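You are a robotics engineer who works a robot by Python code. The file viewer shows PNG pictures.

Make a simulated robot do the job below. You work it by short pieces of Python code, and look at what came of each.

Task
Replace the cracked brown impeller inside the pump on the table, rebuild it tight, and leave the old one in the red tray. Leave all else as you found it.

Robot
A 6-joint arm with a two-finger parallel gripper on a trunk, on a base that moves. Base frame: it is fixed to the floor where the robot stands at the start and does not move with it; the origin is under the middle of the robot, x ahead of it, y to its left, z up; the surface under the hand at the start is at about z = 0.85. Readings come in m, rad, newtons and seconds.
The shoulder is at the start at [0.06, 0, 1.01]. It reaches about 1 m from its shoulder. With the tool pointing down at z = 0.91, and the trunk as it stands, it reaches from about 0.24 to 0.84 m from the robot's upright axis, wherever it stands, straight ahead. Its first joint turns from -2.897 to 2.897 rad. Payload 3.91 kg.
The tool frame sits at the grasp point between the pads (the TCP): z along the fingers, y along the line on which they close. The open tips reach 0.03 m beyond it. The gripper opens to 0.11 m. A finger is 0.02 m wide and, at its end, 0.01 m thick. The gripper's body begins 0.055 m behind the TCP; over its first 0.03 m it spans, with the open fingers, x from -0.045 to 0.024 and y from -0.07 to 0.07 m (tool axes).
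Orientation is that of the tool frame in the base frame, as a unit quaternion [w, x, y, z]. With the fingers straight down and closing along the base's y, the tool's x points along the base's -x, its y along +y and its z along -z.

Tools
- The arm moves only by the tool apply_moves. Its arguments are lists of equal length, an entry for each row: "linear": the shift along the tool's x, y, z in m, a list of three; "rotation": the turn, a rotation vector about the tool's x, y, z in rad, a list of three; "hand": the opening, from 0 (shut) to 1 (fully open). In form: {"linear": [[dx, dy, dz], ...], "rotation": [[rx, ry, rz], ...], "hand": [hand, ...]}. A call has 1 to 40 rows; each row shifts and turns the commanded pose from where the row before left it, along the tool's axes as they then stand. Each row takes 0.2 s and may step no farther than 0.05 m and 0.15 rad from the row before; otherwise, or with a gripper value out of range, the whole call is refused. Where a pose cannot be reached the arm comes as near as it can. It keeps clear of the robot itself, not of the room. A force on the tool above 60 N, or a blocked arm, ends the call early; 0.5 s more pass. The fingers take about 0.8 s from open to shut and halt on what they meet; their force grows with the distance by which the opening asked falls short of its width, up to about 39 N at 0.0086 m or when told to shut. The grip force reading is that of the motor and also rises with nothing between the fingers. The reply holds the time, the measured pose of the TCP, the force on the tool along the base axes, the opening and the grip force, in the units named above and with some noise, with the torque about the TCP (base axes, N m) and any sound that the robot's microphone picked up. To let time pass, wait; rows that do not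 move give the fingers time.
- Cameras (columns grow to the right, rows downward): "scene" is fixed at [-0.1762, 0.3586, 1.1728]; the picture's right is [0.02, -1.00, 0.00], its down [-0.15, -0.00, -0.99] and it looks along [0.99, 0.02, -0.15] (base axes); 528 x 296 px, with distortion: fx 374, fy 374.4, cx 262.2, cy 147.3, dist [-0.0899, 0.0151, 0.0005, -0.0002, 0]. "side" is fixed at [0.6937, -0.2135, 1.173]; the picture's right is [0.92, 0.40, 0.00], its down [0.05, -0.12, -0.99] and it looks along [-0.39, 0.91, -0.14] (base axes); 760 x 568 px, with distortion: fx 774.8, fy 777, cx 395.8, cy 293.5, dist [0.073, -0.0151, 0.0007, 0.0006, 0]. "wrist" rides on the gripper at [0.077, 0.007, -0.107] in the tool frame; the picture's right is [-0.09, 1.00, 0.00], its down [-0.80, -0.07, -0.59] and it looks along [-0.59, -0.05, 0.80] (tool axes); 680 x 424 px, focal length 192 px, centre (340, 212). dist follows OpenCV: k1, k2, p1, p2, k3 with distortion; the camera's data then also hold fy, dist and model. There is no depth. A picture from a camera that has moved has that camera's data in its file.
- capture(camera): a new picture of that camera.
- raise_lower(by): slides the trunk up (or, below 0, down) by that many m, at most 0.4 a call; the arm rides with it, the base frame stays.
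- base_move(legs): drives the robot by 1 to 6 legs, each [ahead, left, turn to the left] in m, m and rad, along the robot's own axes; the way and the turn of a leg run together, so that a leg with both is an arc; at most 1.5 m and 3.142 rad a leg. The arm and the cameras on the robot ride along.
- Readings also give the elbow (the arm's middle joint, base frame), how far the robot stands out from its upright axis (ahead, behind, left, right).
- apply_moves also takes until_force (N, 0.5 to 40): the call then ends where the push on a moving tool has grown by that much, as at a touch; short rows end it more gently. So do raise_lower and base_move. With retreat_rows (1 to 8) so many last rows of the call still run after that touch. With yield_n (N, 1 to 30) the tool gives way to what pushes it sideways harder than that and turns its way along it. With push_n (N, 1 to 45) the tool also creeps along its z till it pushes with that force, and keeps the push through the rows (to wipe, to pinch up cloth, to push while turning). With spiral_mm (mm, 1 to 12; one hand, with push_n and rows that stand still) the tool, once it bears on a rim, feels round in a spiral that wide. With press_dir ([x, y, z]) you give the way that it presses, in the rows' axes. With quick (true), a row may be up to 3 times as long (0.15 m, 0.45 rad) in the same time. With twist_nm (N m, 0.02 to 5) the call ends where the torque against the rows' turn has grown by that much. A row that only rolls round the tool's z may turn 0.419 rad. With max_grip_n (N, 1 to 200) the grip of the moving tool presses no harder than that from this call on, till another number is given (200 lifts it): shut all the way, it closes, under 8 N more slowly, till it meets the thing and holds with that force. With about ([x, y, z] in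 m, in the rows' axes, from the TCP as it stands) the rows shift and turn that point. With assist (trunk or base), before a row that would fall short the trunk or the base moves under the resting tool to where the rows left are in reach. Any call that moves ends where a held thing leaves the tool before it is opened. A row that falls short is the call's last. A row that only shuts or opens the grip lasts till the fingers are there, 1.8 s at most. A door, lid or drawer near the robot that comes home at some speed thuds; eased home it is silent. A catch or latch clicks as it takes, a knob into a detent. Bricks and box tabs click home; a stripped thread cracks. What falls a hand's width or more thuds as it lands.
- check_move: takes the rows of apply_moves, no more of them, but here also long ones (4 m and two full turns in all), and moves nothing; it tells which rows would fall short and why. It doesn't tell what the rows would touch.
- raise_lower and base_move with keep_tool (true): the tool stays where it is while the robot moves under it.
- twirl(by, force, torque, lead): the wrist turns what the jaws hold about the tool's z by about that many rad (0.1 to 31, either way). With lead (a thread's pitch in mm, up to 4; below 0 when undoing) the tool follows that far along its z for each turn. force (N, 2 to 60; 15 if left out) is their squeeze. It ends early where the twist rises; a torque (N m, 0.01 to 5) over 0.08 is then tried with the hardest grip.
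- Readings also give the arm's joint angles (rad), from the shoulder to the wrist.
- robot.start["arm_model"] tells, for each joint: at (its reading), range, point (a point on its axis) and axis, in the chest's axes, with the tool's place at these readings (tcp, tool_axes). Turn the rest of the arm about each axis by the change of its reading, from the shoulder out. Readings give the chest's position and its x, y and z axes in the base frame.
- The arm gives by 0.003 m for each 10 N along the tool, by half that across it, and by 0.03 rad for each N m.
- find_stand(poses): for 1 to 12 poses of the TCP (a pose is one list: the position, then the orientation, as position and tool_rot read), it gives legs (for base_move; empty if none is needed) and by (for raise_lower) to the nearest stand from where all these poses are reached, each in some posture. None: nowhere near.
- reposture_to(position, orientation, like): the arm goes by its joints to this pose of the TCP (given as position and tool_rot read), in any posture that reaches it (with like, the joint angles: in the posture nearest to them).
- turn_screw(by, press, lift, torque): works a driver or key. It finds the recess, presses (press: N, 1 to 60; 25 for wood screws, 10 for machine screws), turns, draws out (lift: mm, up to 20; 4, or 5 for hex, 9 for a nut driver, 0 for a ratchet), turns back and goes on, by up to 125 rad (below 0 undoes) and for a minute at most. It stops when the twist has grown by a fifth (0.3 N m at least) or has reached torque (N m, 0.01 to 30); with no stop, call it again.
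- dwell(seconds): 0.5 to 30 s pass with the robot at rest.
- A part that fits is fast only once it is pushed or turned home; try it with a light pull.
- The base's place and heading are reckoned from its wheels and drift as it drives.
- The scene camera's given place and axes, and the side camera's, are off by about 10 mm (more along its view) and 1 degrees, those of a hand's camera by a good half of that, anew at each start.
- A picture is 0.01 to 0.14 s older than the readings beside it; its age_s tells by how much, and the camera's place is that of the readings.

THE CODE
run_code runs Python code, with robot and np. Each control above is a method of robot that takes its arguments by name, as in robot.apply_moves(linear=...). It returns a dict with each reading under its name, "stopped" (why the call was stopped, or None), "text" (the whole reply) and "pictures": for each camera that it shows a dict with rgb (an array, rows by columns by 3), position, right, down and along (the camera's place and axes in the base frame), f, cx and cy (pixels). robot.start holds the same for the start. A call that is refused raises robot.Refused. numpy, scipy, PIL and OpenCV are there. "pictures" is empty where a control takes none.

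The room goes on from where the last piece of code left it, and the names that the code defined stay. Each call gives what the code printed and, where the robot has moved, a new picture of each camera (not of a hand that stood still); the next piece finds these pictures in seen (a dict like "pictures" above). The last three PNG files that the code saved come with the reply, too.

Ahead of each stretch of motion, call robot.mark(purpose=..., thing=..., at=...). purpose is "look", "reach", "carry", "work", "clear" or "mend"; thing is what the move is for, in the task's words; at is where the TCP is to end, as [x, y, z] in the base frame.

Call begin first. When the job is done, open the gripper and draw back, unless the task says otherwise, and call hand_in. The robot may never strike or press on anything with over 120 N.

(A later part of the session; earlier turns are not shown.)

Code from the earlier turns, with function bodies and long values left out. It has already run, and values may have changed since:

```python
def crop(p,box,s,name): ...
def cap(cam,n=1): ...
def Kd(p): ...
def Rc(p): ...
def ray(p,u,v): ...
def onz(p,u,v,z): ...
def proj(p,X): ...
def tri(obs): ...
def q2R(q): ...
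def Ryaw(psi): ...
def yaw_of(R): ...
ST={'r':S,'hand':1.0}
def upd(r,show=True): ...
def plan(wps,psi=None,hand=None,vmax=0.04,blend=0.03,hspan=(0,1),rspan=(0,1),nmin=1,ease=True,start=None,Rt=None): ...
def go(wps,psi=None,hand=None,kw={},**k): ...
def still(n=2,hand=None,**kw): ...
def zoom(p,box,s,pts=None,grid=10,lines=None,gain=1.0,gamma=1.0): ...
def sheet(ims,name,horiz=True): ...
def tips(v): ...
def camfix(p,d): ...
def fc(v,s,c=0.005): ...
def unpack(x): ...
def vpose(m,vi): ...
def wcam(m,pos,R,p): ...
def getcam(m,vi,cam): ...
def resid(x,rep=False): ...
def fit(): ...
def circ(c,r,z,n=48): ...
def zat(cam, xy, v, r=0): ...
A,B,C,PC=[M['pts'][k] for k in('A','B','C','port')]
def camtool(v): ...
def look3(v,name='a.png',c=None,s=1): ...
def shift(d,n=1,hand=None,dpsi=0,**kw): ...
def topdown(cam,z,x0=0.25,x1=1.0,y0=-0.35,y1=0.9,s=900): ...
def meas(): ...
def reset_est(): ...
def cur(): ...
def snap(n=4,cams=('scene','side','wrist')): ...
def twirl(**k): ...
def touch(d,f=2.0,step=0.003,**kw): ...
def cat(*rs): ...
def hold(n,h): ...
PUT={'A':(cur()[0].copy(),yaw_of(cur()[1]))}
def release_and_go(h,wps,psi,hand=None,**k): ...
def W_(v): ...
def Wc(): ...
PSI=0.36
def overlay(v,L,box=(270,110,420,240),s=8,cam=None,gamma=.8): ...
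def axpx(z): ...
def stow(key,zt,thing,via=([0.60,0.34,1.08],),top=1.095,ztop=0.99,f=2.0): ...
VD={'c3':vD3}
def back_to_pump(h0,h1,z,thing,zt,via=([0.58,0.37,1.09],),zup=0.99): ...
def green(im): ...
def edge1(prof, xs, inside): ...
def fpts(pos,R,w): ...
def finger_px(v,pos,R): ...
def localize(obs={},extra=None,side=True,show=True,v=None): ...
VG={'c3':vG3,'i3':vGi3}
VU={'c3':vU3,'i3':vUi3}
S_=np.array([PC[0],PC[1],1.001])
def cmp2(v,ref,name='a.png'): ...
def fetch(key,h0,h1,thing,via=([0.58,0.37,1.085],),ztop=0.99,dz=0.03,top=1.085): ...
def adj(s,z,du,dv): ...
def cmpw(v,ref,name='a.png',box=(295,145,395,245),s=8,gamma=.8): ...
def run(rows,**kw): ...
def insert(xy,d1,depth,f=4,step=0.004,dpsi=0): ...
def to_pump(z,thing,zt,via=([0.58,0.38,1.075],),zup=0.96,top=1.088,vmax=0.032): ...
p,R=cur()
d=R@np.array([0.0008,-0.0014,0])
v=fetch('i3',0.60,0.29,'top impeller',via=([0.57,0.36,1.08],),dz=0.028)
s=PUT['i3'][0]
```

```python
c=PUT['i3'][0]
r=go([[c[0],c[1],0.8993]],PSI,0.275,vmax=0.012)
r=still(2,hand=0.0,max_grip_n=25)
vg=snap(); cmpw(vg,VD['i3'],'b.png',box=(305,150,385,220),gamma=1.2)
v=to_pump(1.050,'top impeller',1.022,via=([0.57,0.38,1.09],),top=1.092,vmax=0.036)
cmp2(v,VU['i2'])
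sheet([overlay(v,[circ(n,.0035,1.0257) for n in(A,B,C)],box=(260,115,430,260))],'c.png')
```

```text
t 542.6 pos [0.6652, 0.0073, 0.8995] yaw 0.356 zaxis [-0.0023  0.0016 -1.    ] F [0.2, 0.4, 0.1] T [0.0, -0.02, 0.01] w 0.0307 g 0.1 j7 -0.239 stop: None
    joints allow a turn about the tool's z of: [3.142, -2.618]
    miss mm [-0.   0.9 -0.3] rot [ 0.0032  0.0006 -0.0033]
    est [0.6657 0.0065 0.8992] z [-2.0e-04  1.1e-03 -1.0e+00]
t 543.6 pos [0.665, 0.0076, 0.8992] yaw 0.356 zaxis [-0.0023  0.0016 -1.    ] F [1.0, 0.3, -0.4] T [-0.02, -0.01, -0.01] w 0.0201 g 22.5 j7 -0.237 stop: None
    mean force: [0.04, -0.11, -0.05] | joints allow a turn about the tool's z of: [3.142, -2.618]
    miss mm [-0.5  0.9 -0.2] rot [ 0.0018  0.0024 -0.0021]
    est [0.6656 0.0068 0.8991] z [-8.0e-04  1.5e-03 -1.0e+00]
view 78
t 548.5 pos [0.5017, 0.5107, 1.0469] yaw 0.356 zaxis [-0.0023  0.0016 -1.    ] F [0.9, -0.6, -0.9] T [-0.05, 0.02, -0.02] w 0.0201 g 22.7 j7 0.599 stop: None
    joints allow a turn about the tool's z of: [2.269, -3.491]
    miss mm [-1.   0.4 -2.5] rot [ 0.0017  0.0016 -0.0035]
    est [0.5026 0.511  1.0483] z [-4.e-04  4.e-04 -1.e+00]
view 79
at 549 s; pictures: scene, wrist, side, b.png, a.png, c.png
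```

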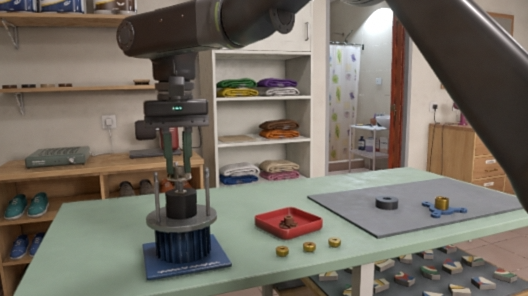

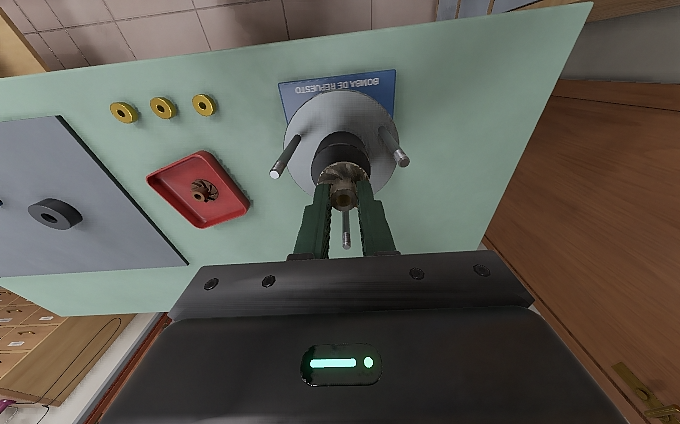

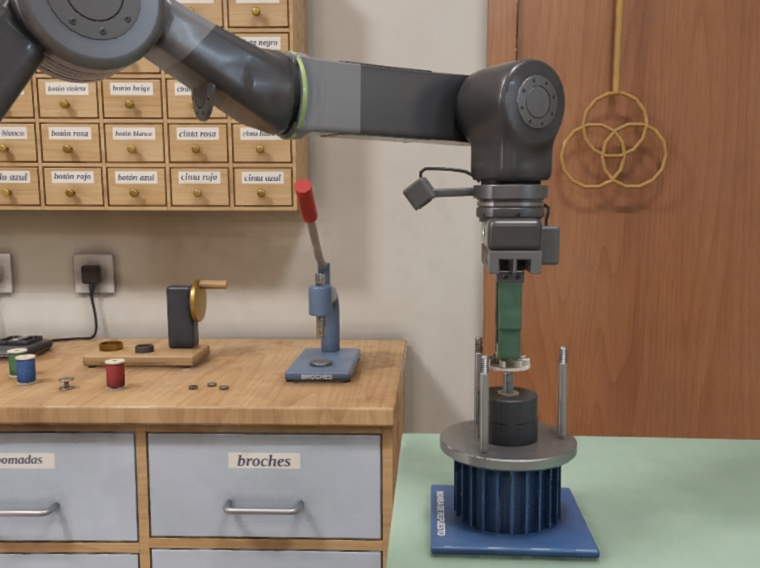

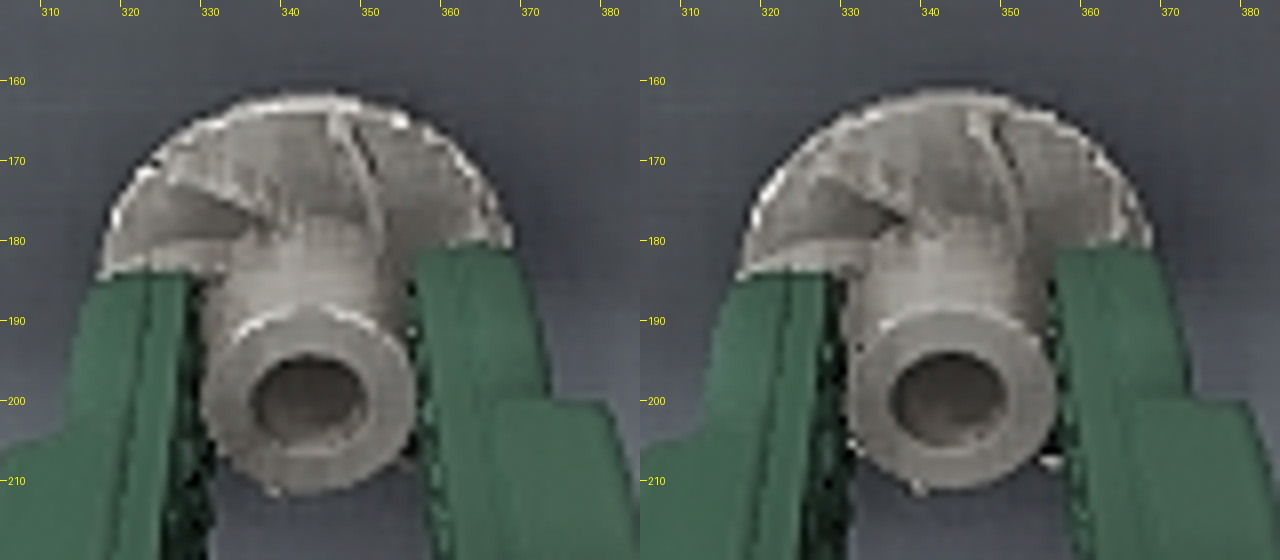

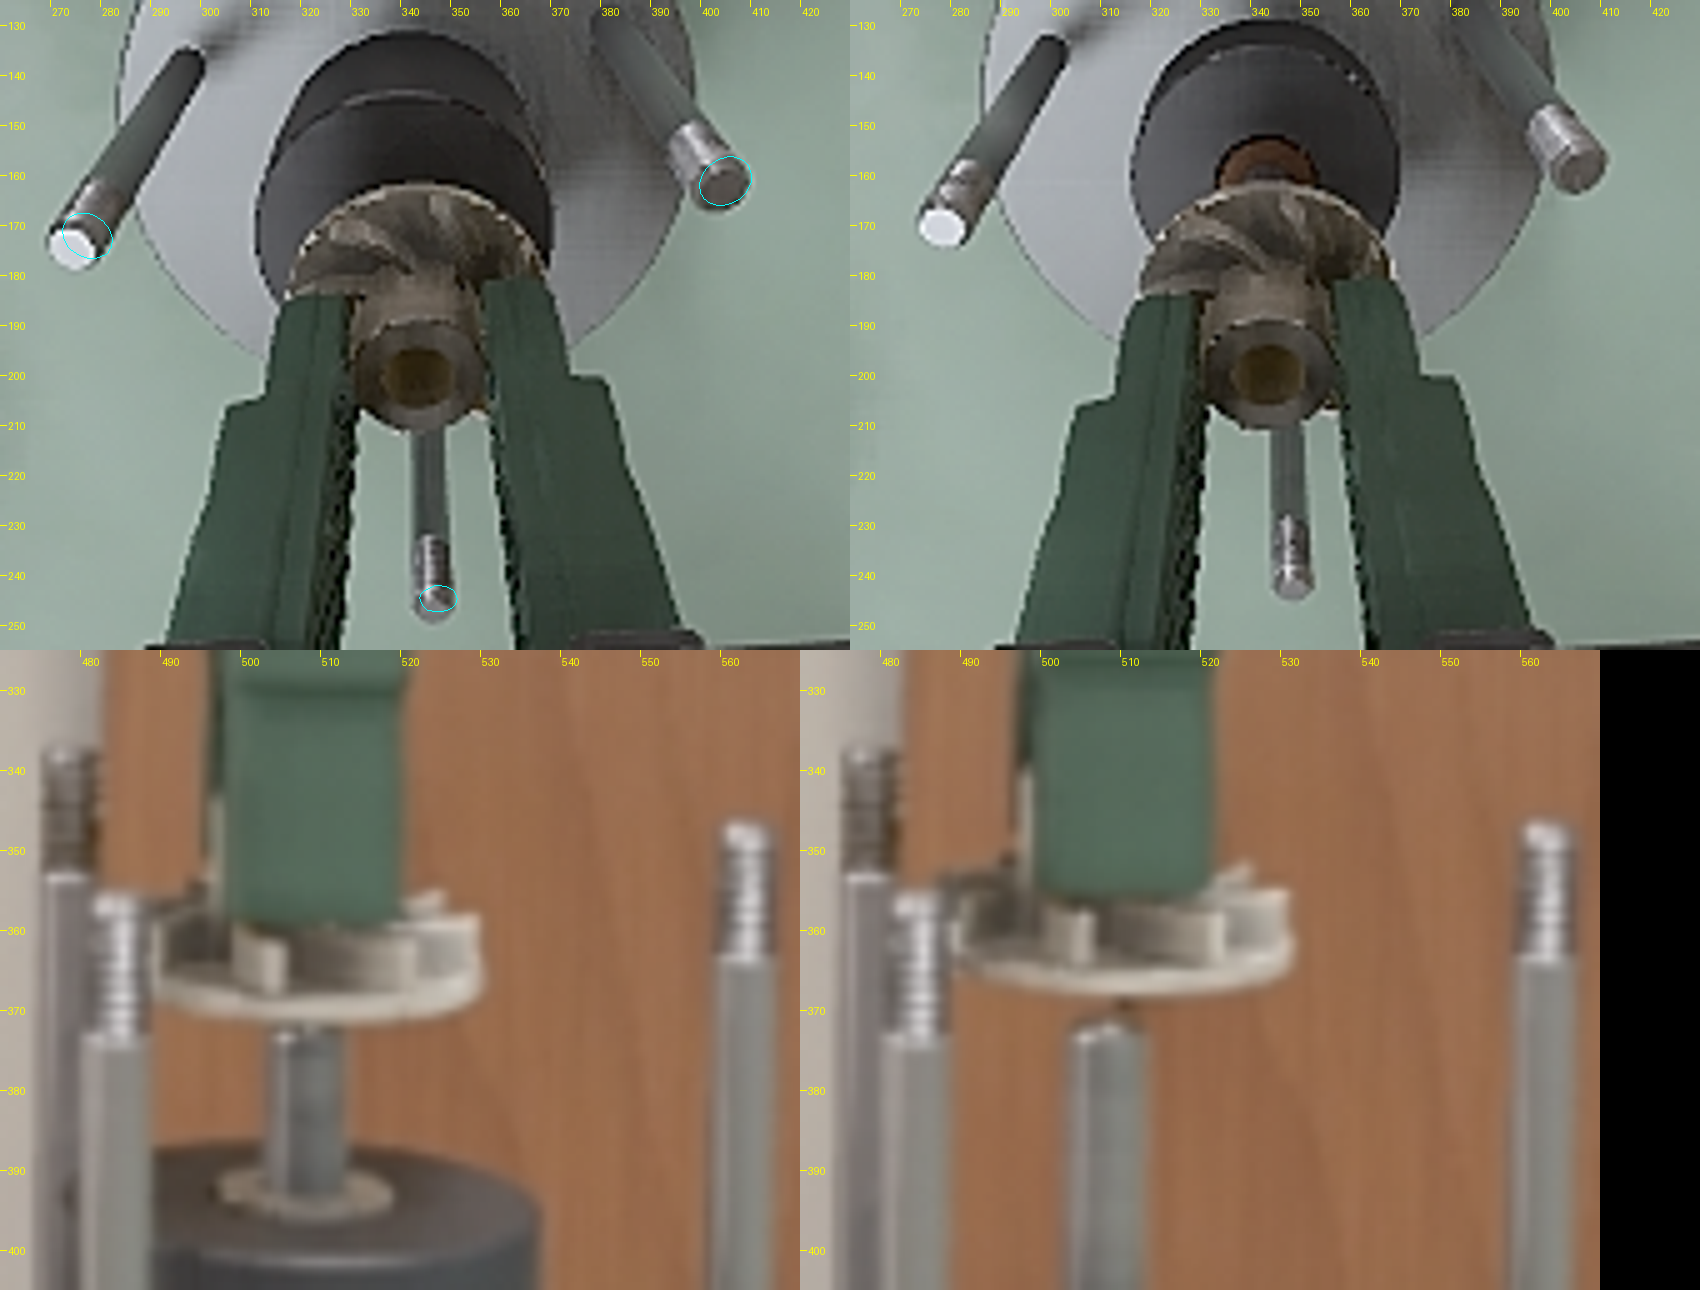

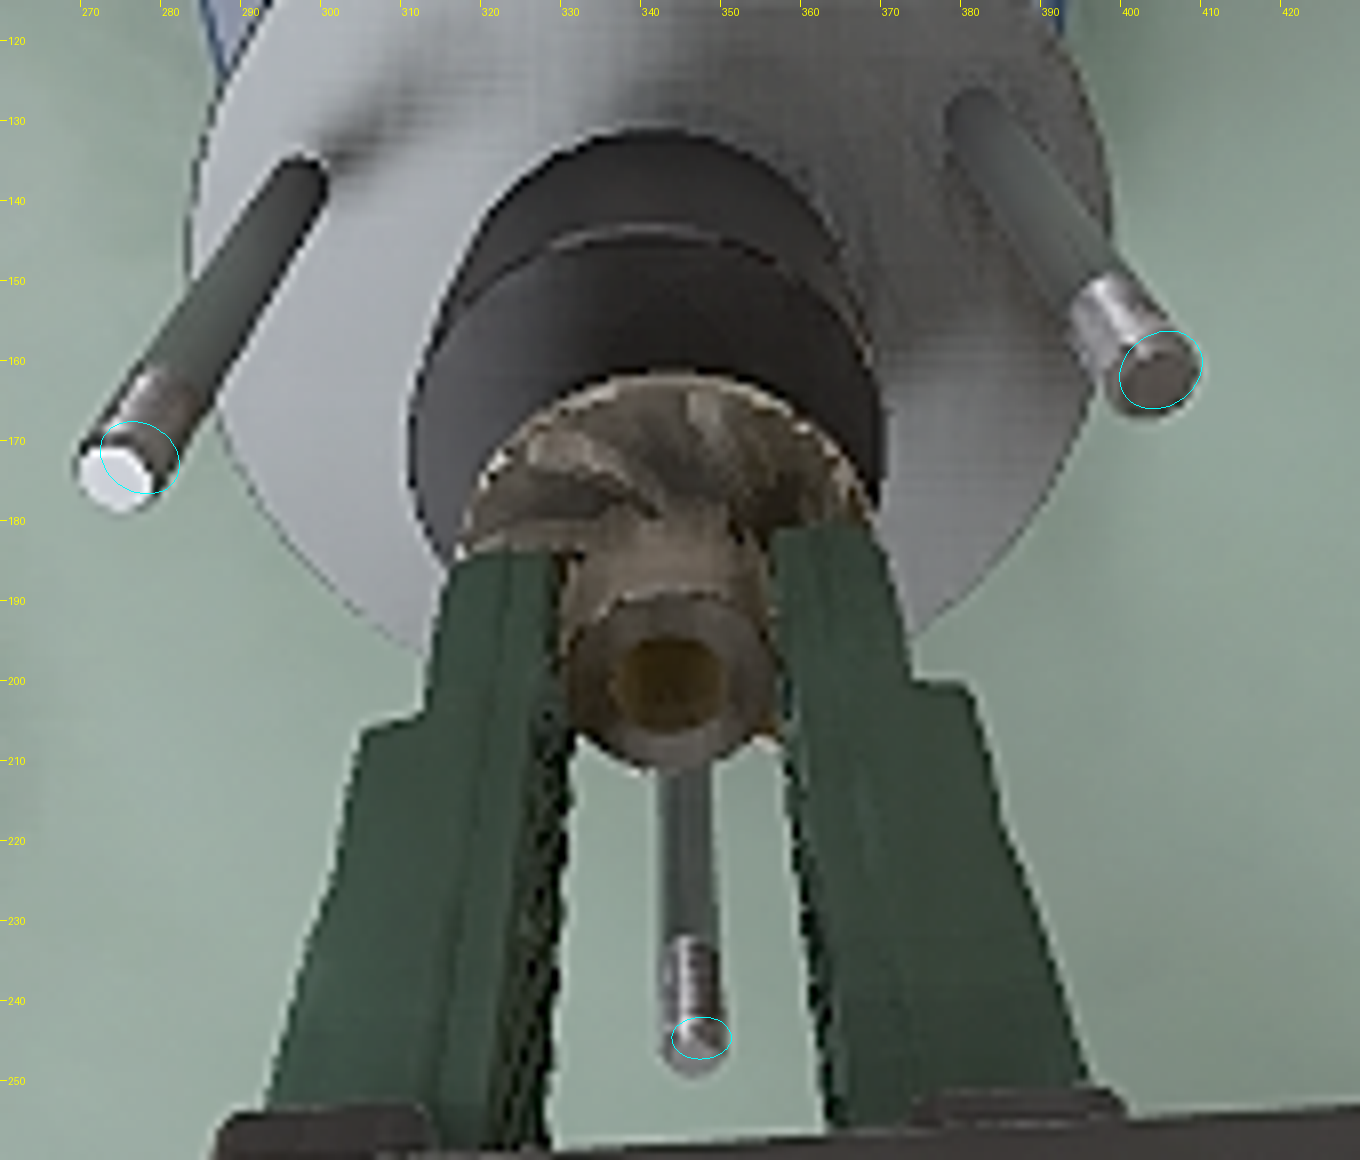

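```python
ST['est']=localize(dict(A=(274.5,174.9),B=(404.2,162.2),C=(346.6,246.5)))
TT=np.array([-0.79,0.61])
def aim(xy):
    p=cur()[0]; d=np.array(xy)-p[:2]; t=d@TT
    if t<-0.0003: d=d+TT*min(0.0006,-t-0.0002)
    print('correction mm',(d*1e3).round(2)); return p[:2]+d
r=insert(aim([0.5032,0.5109]),0.002,cur()[0][2]-1.018,step=0.003)
v=snap(); look3(v,'b.png'); ST['est']=localize()
cmpw(v,VG['i3'],box=(295,140,395,235))
```

```text
loc shift mm [-0.9  1.1 -1.6] rot [ 0.0015 -0.0002 -0.0043] res [ 0.7 -0.7 -0.7  0.4 -0.  -0.2 -0.   0.7] -> [0.5017 0.5121 1.0468]
correction mm [ 1.02 -0.84]
t 551.6 pos [0.5028, 0.5105, 1.0223] yaw 0.356 zaxis [ 0.0059  0.0011 -1.    ] F [-0.1, -0.3, -0.5] T [0.01, 0.01, 0.01] w 0.0201 g 22.9 j7 0.599 stop: stopped in row 11: the force on the tool changed by as much as was asked; the commanded pose now lies on the row's line, as far along as the tool got
    joints allow a turn about the tool's z of: [2.269, -3.491] | stopped in row 11: the force on the tool changed by as much as was asked; the commanded pose now lies on the row's line, as far along as the tool got
    est [0.5031 0.51   1.0225] z [ 5.8e-03  4.0e-04 -1.0e+00]
view 80
loc shift mm [-0.4 -0.1  0. ] rot [-0.  0. -0.] res [0. 0.] -> [0.5026 0.5099 1.0225]
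at 552 s; pictures: scene, wrist, side, b.png, a.png
```

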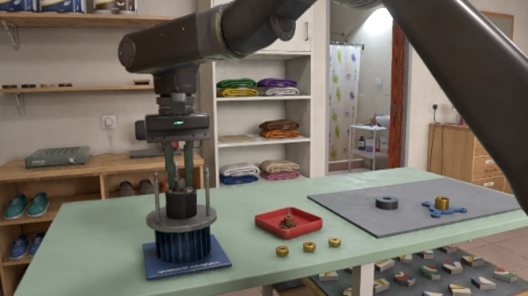

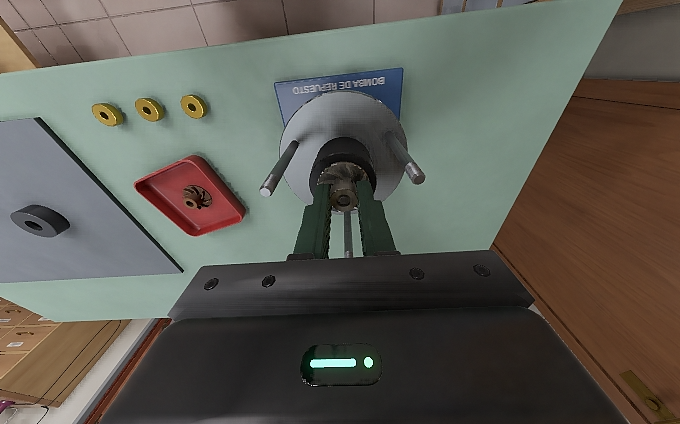

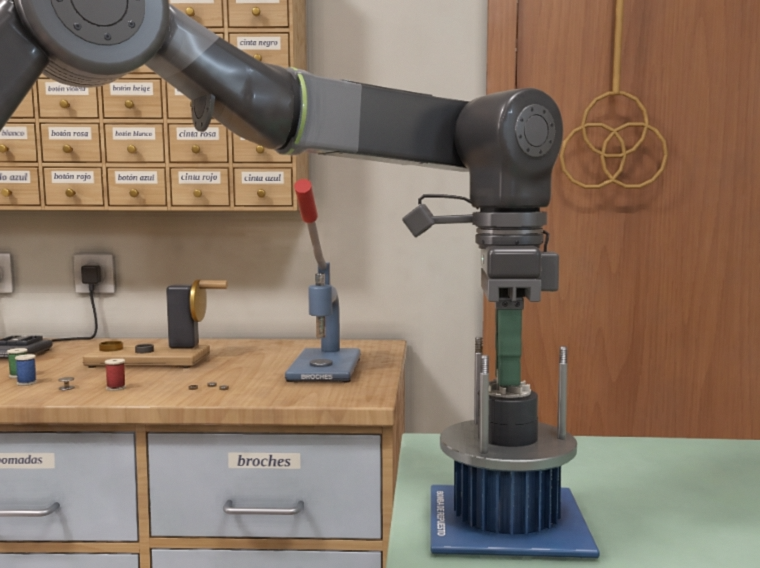

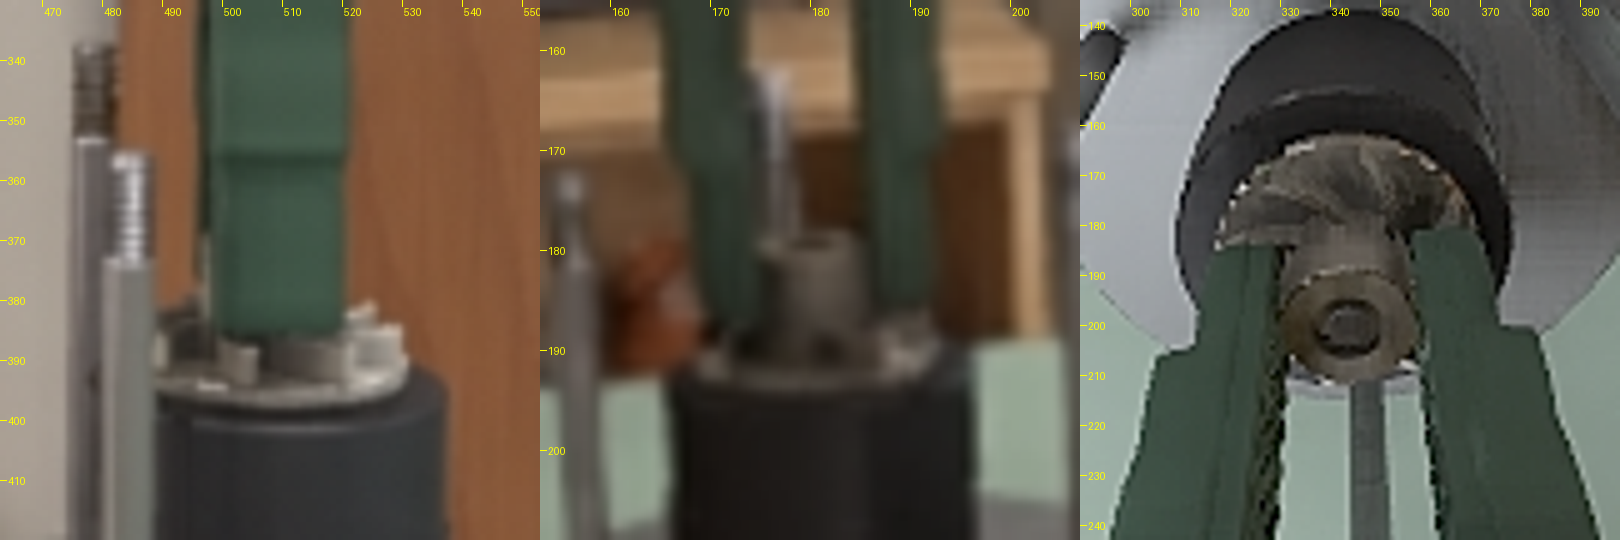

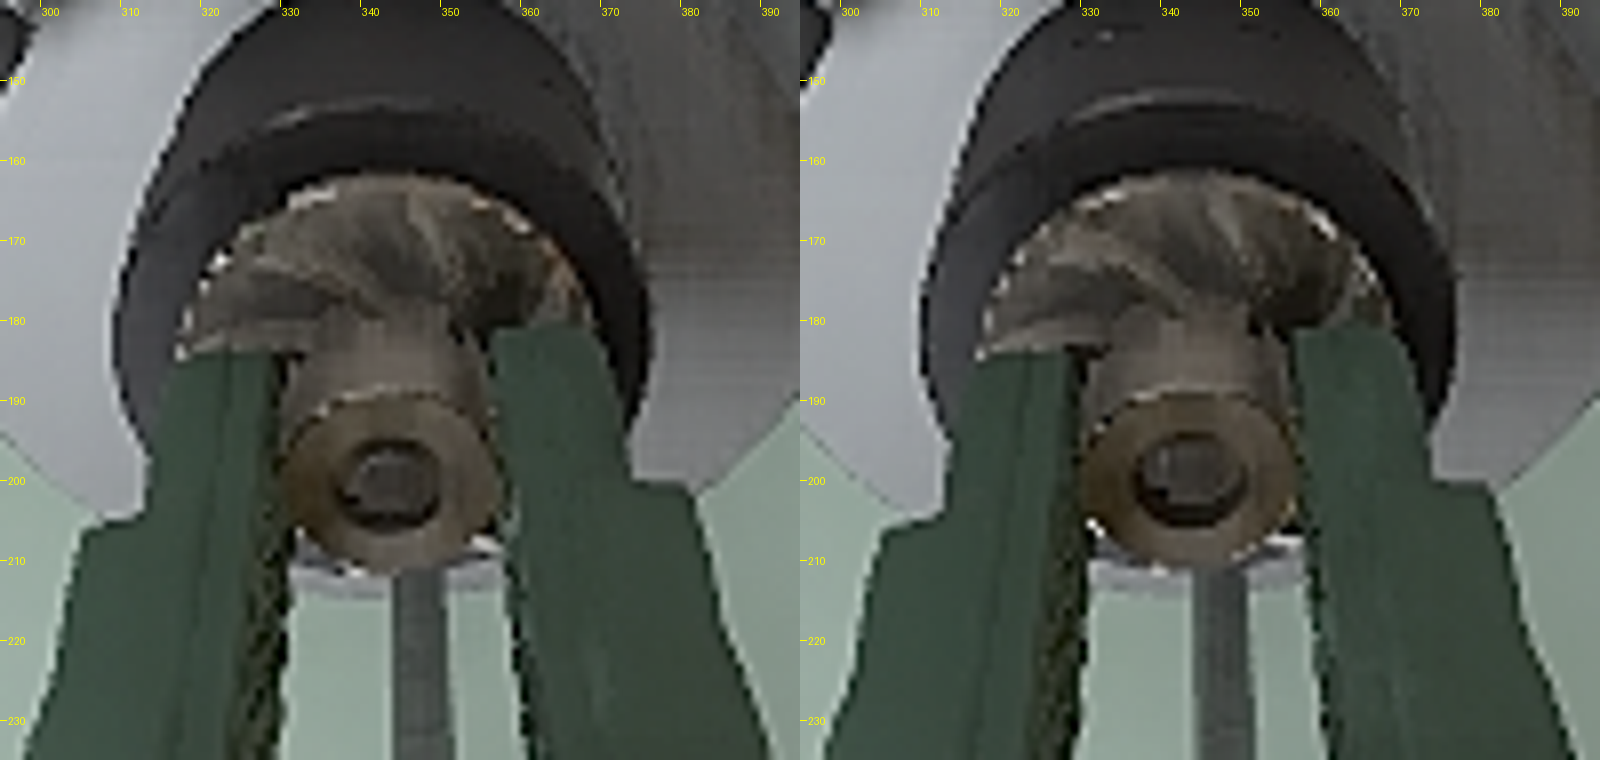

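```python
v=fetch('c3',0.28,0.62,'top stage casing',via=([0.60,0.34,1.075],),ztop=0.98,dz=0.028)
s=PUT['c3'][0]
sheet([overlay(v,[circ(s,.0287,0.879),circ(s,.0113,0.879)],box=(295,135,395,225),s=10)],'a.png')
```

```text
t 556.4 pos [0.7748, 0.0416, 0.9243] yaw 0.366 zaxis [-0.0055 -0.0031 -1.    ] F [-0.1, -0.8, 0.1] T [-0.02, 0.02, 0.0] w 0.0683 g 0.0 j7 -0.218 stop: None
    joints allow a turn about the tool's z of: [3.142, -2.793]
    miss mm [2.5 3.6 2.2] rot [-0.0026  0.0051  0.007 ]
    est [0.7736 0.0398 0.9232] z [-0.0025 -0.0013 -1.    ]
view 81
at 556 s; pictures: scene, wrist, side, a.png
```

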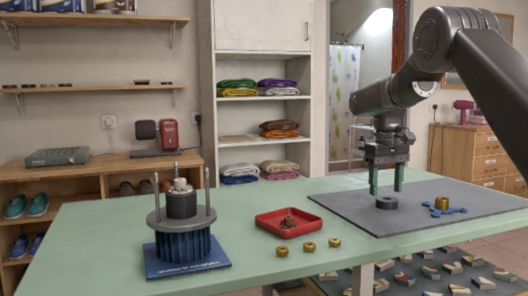

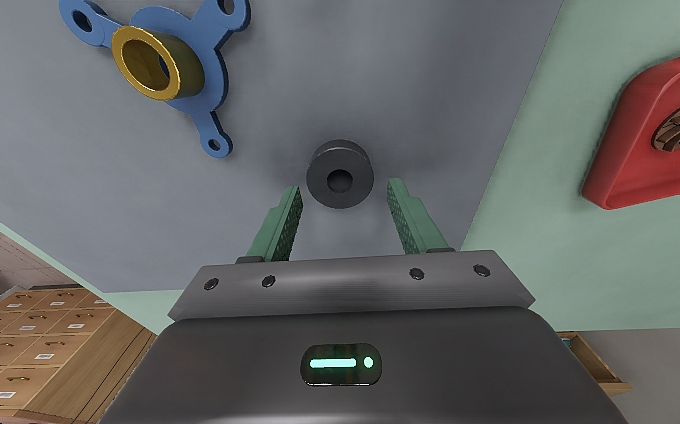

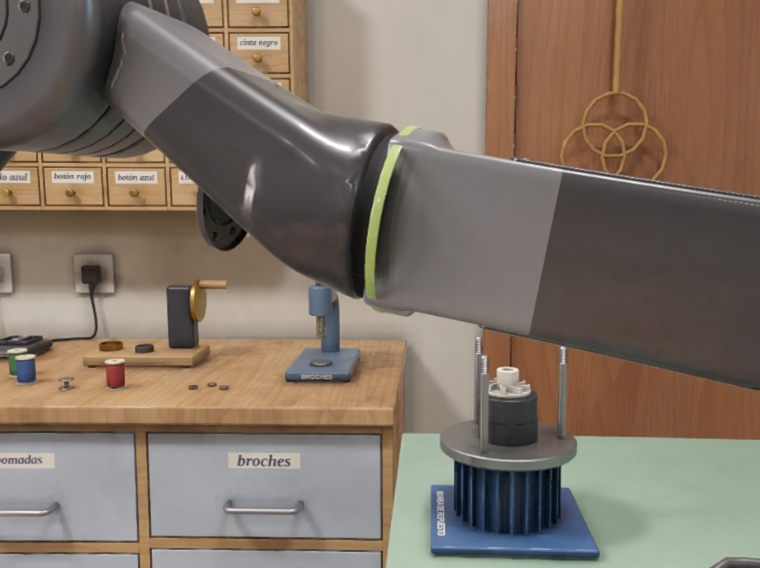

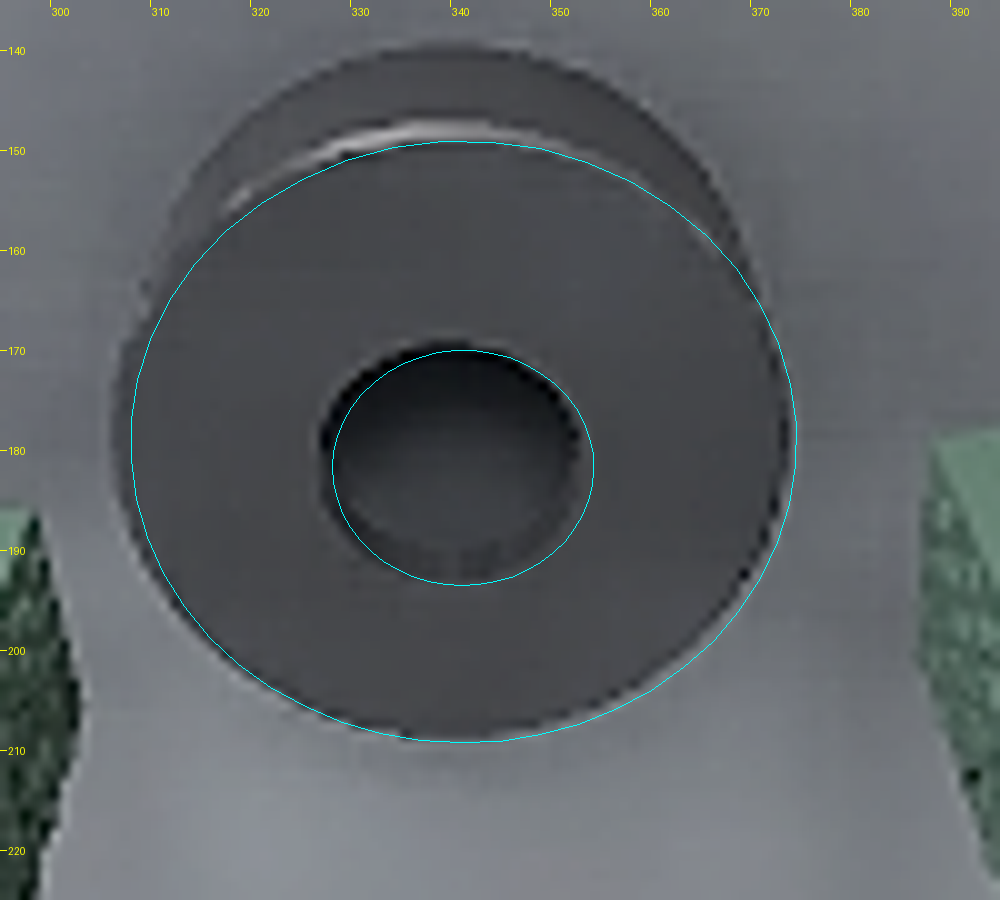

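```python
c=adj(PUT['c3'][0],0.879,-1.3,-0.5)
r=go([[c[0],c[1],0.893]],PSI,0.59,vmax=0.012)
r=still(2,hand=0.0,max_grip_n=32)
vg=snap(); cmpw(vg,VD['c3'],'b.png',gamma=1.0)
v=to_pump(1.033,'top stage casing',1.015,via=([0.58,0.39,1.085],))
sheet([overlay(v,[circ(n,.0035,1.0257) for n in(A,B,C)],box=(255,120,435,265))],'c.png')
sheet([zoom(x['side'],(470,335,570,425),8,gamma=.7) for x in(v,VG['c3'])],'a.png')
```

```text
t 557.6 pos [0.7741, 0.0365, 0.8926] yaw 0.364 zaxis [ 0.0023 -0.0016 -1.    ] F [0.5, 0.0, -0.2] T [0.0, 0.01, 0.01] w 0.0649 g 0.0 j7 -0.223 stop: None
    joints allow a turn about the tool's z of: [3.142, -2.793]
    miss mm [ 2.2  0.  -0.6] rot [-0.002  -0.0024  0.0059]
    est [0.7727 0.0363 0.8927] z [ 8.e-04 -7.e-04 -1.e+00]
t 558.8 pos [0.7742, 0.036, 0.8929] yaw 0.358 zaxis [ 0.0027 -0.0036 -1.    ] F [0.4, 0.1, -1.2] T [0.0, 0.0, -0.03] w 0.0572 g 30.1 j7 -0.213 stop: None
    mean force: [0.43, -0.08, 0.06] | joints allow a turn about the tool's z of: [3.142, -2.793]
    miss mm [ 0.9 -0.4  0. ] rot [-0.0024 -0.0008 -0.0042]
    est [0.7729 0.0361 0.8928] z [ 0.001  -0.0013 -1.    ]
view 82
t 564.8 pos [0.5029, 0.51, 1.0332] yaw 0.358 zaxis [ 7.0e-04 -3.9e-03 -1.0e+00] F [0.0, 0.2, -0.5] T [-0.01, -0.05, 0.04] w 0.0572 g 29.6 j7 0.595 stop: None
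    joints allow a turn about the tool's z of: [2.269, -3.491]
    miss mm [ 0.  -1.2 -0.5] rot [-0.0028 -0.0007 -0.0011]
    est [0.5032 0.5099 1.0326] z [ 2.e-04 -7.e-04 -1.e+00]
view 83
at 565 s; pictures: scene, wrist, side, b.png, c.png, a.png
```

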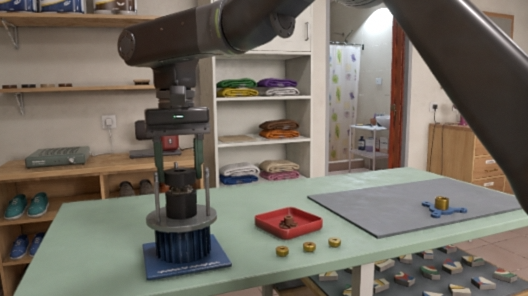

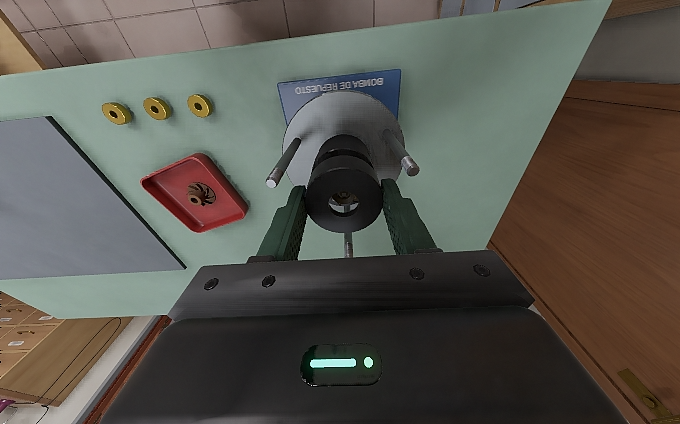

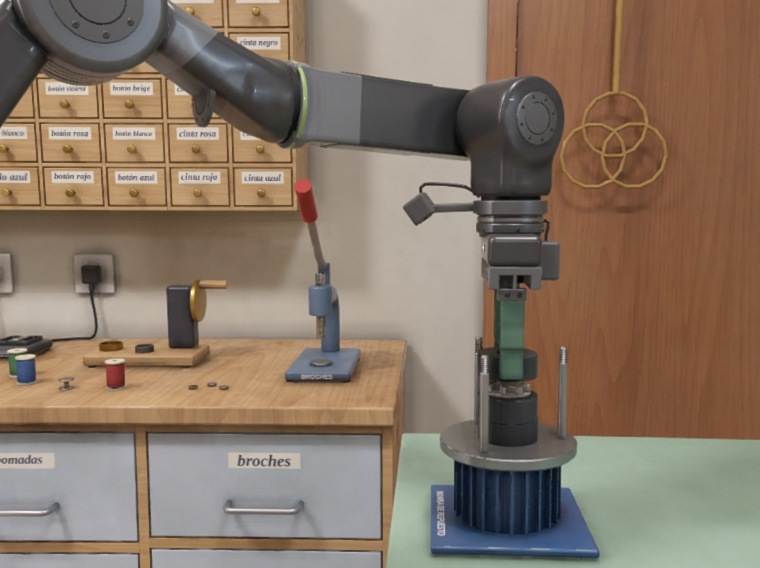

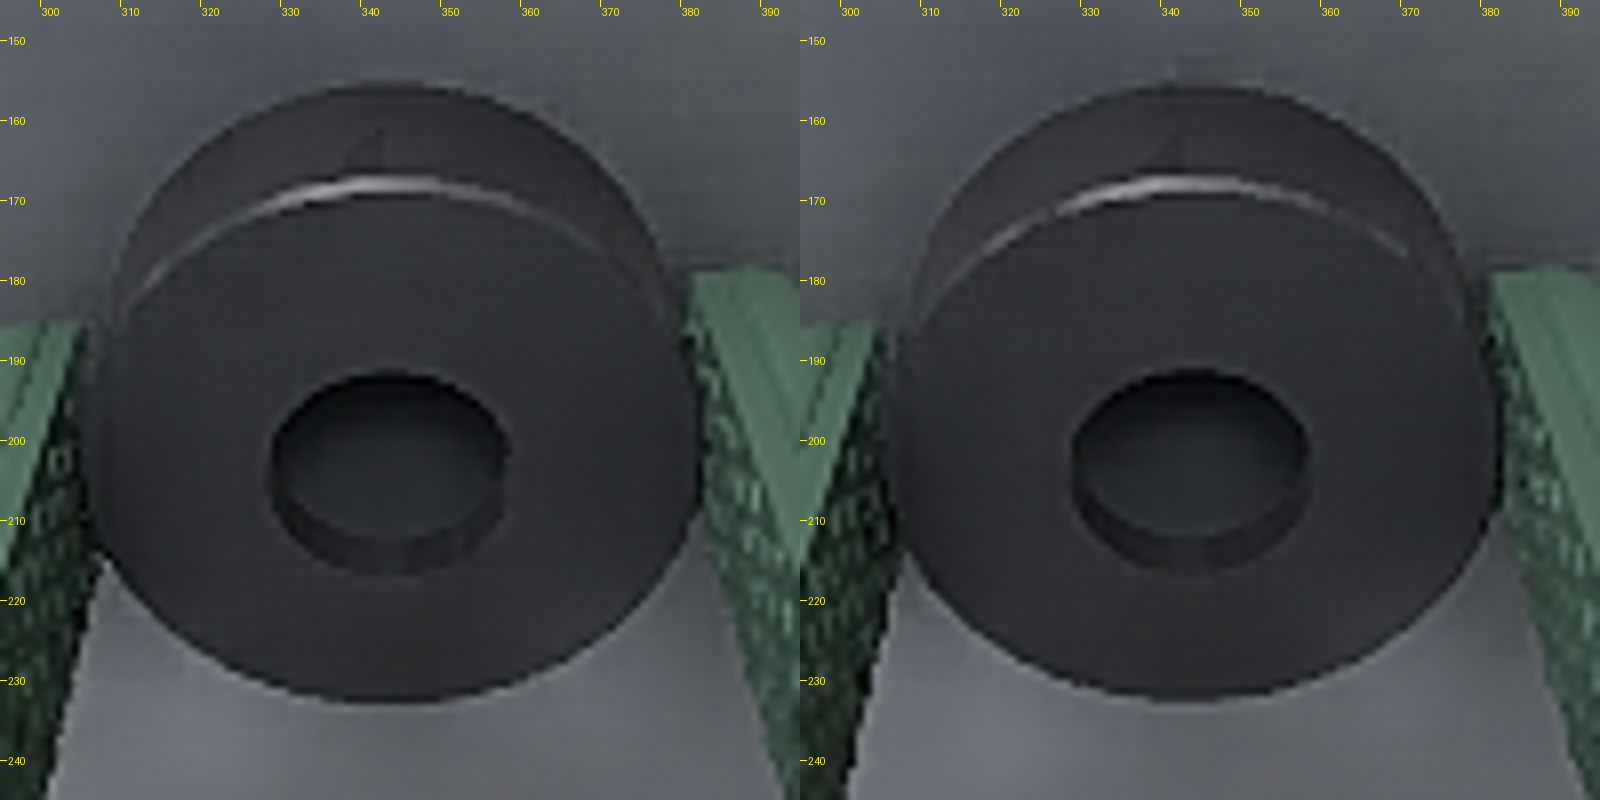

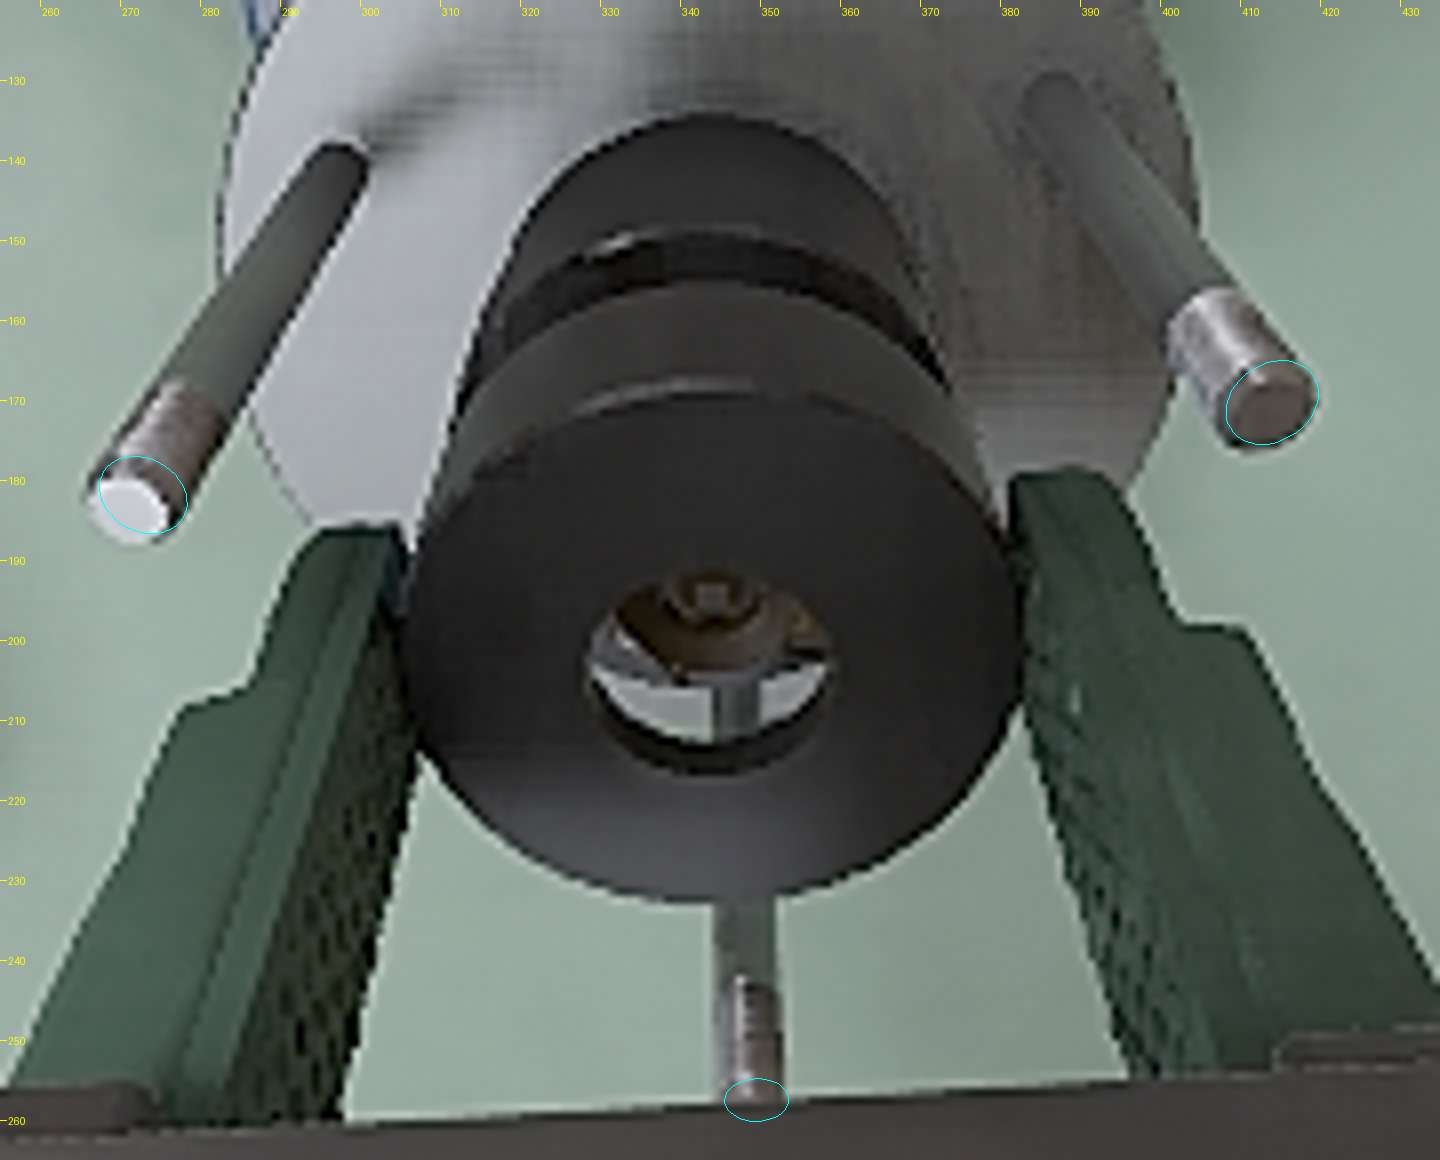

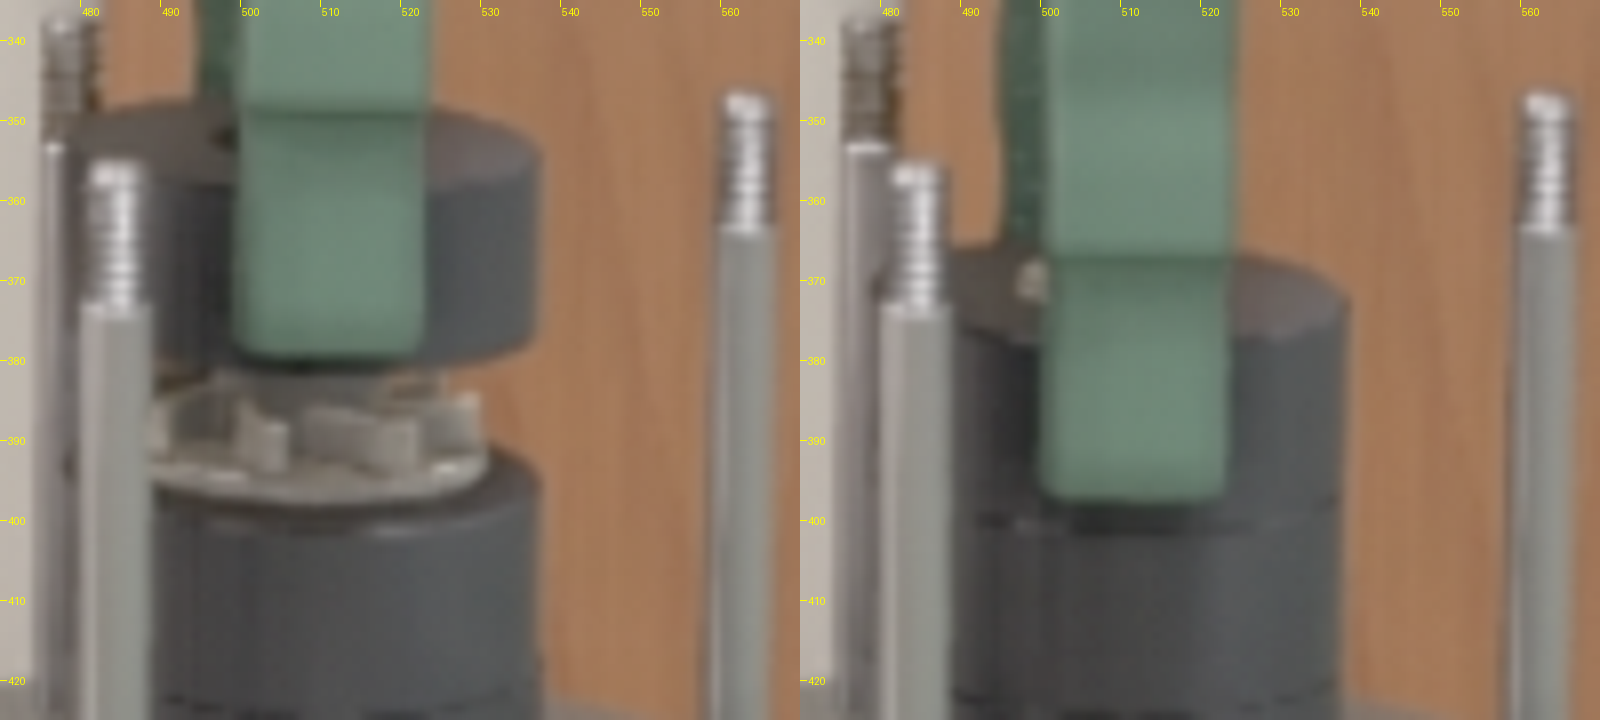

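```python
ST['est']=localize(dict(A=(271,183.7),B=(413.6,170.8),S=(343.9,194.2)),extra=dict(S=S_))
p=cur()[0]
r=insert([p[0]+0.0005,p[1]+0.0004],0.003,p[2]-1.010,step=0.003)
v=snap(); look3(v,'b.png'); ST['est']=localize()
cmpw(v,VG['c3'],box=(295,135,395,240))
```

```text
loc shift mm [-0.7  0.5 -0.8] rot [-0.0011  0.0013 -0.0036] res [ 0.7 -0.2 -0.7  0.7 -0.1 -1.2 -0.1  1. ] -> [0.5025 0.5105 1.0319]
t 567.2 pos [0.5032, 0.5108, 1.0167] yaw 0.358 zaxis [ 0.0027 -0.0036 -1.    ] F [-0.6, 0.4, 0.7] T [-0.02, 0.01, 0.02] w 0.0572 g 30.4 j7 0.595 stop: stopped in row 9: the force on the tool changed by as much as was asked; the commanded pose now lies on the row's line, as far along as the tool got
    joints allow a turn about the tool's z of: [2.269, -3.491] | stopped in row 9: the force on the tool changed by as much as was asked; the commanded pose now lies on the row's line, as far along as the tool got
    est [0.5035 0.5105 1.0154] z [ 0.0018 -0.0033 -1.    ]
view 84
loc shift mm [-0.5 -0.3 -0.5] rot [ 0.  0. -0.] res [ 0. -0.] -> [0.503  0.5101 1.0149]
at 567 s; pictures: scene, wrist, side, b.png, a.png
```

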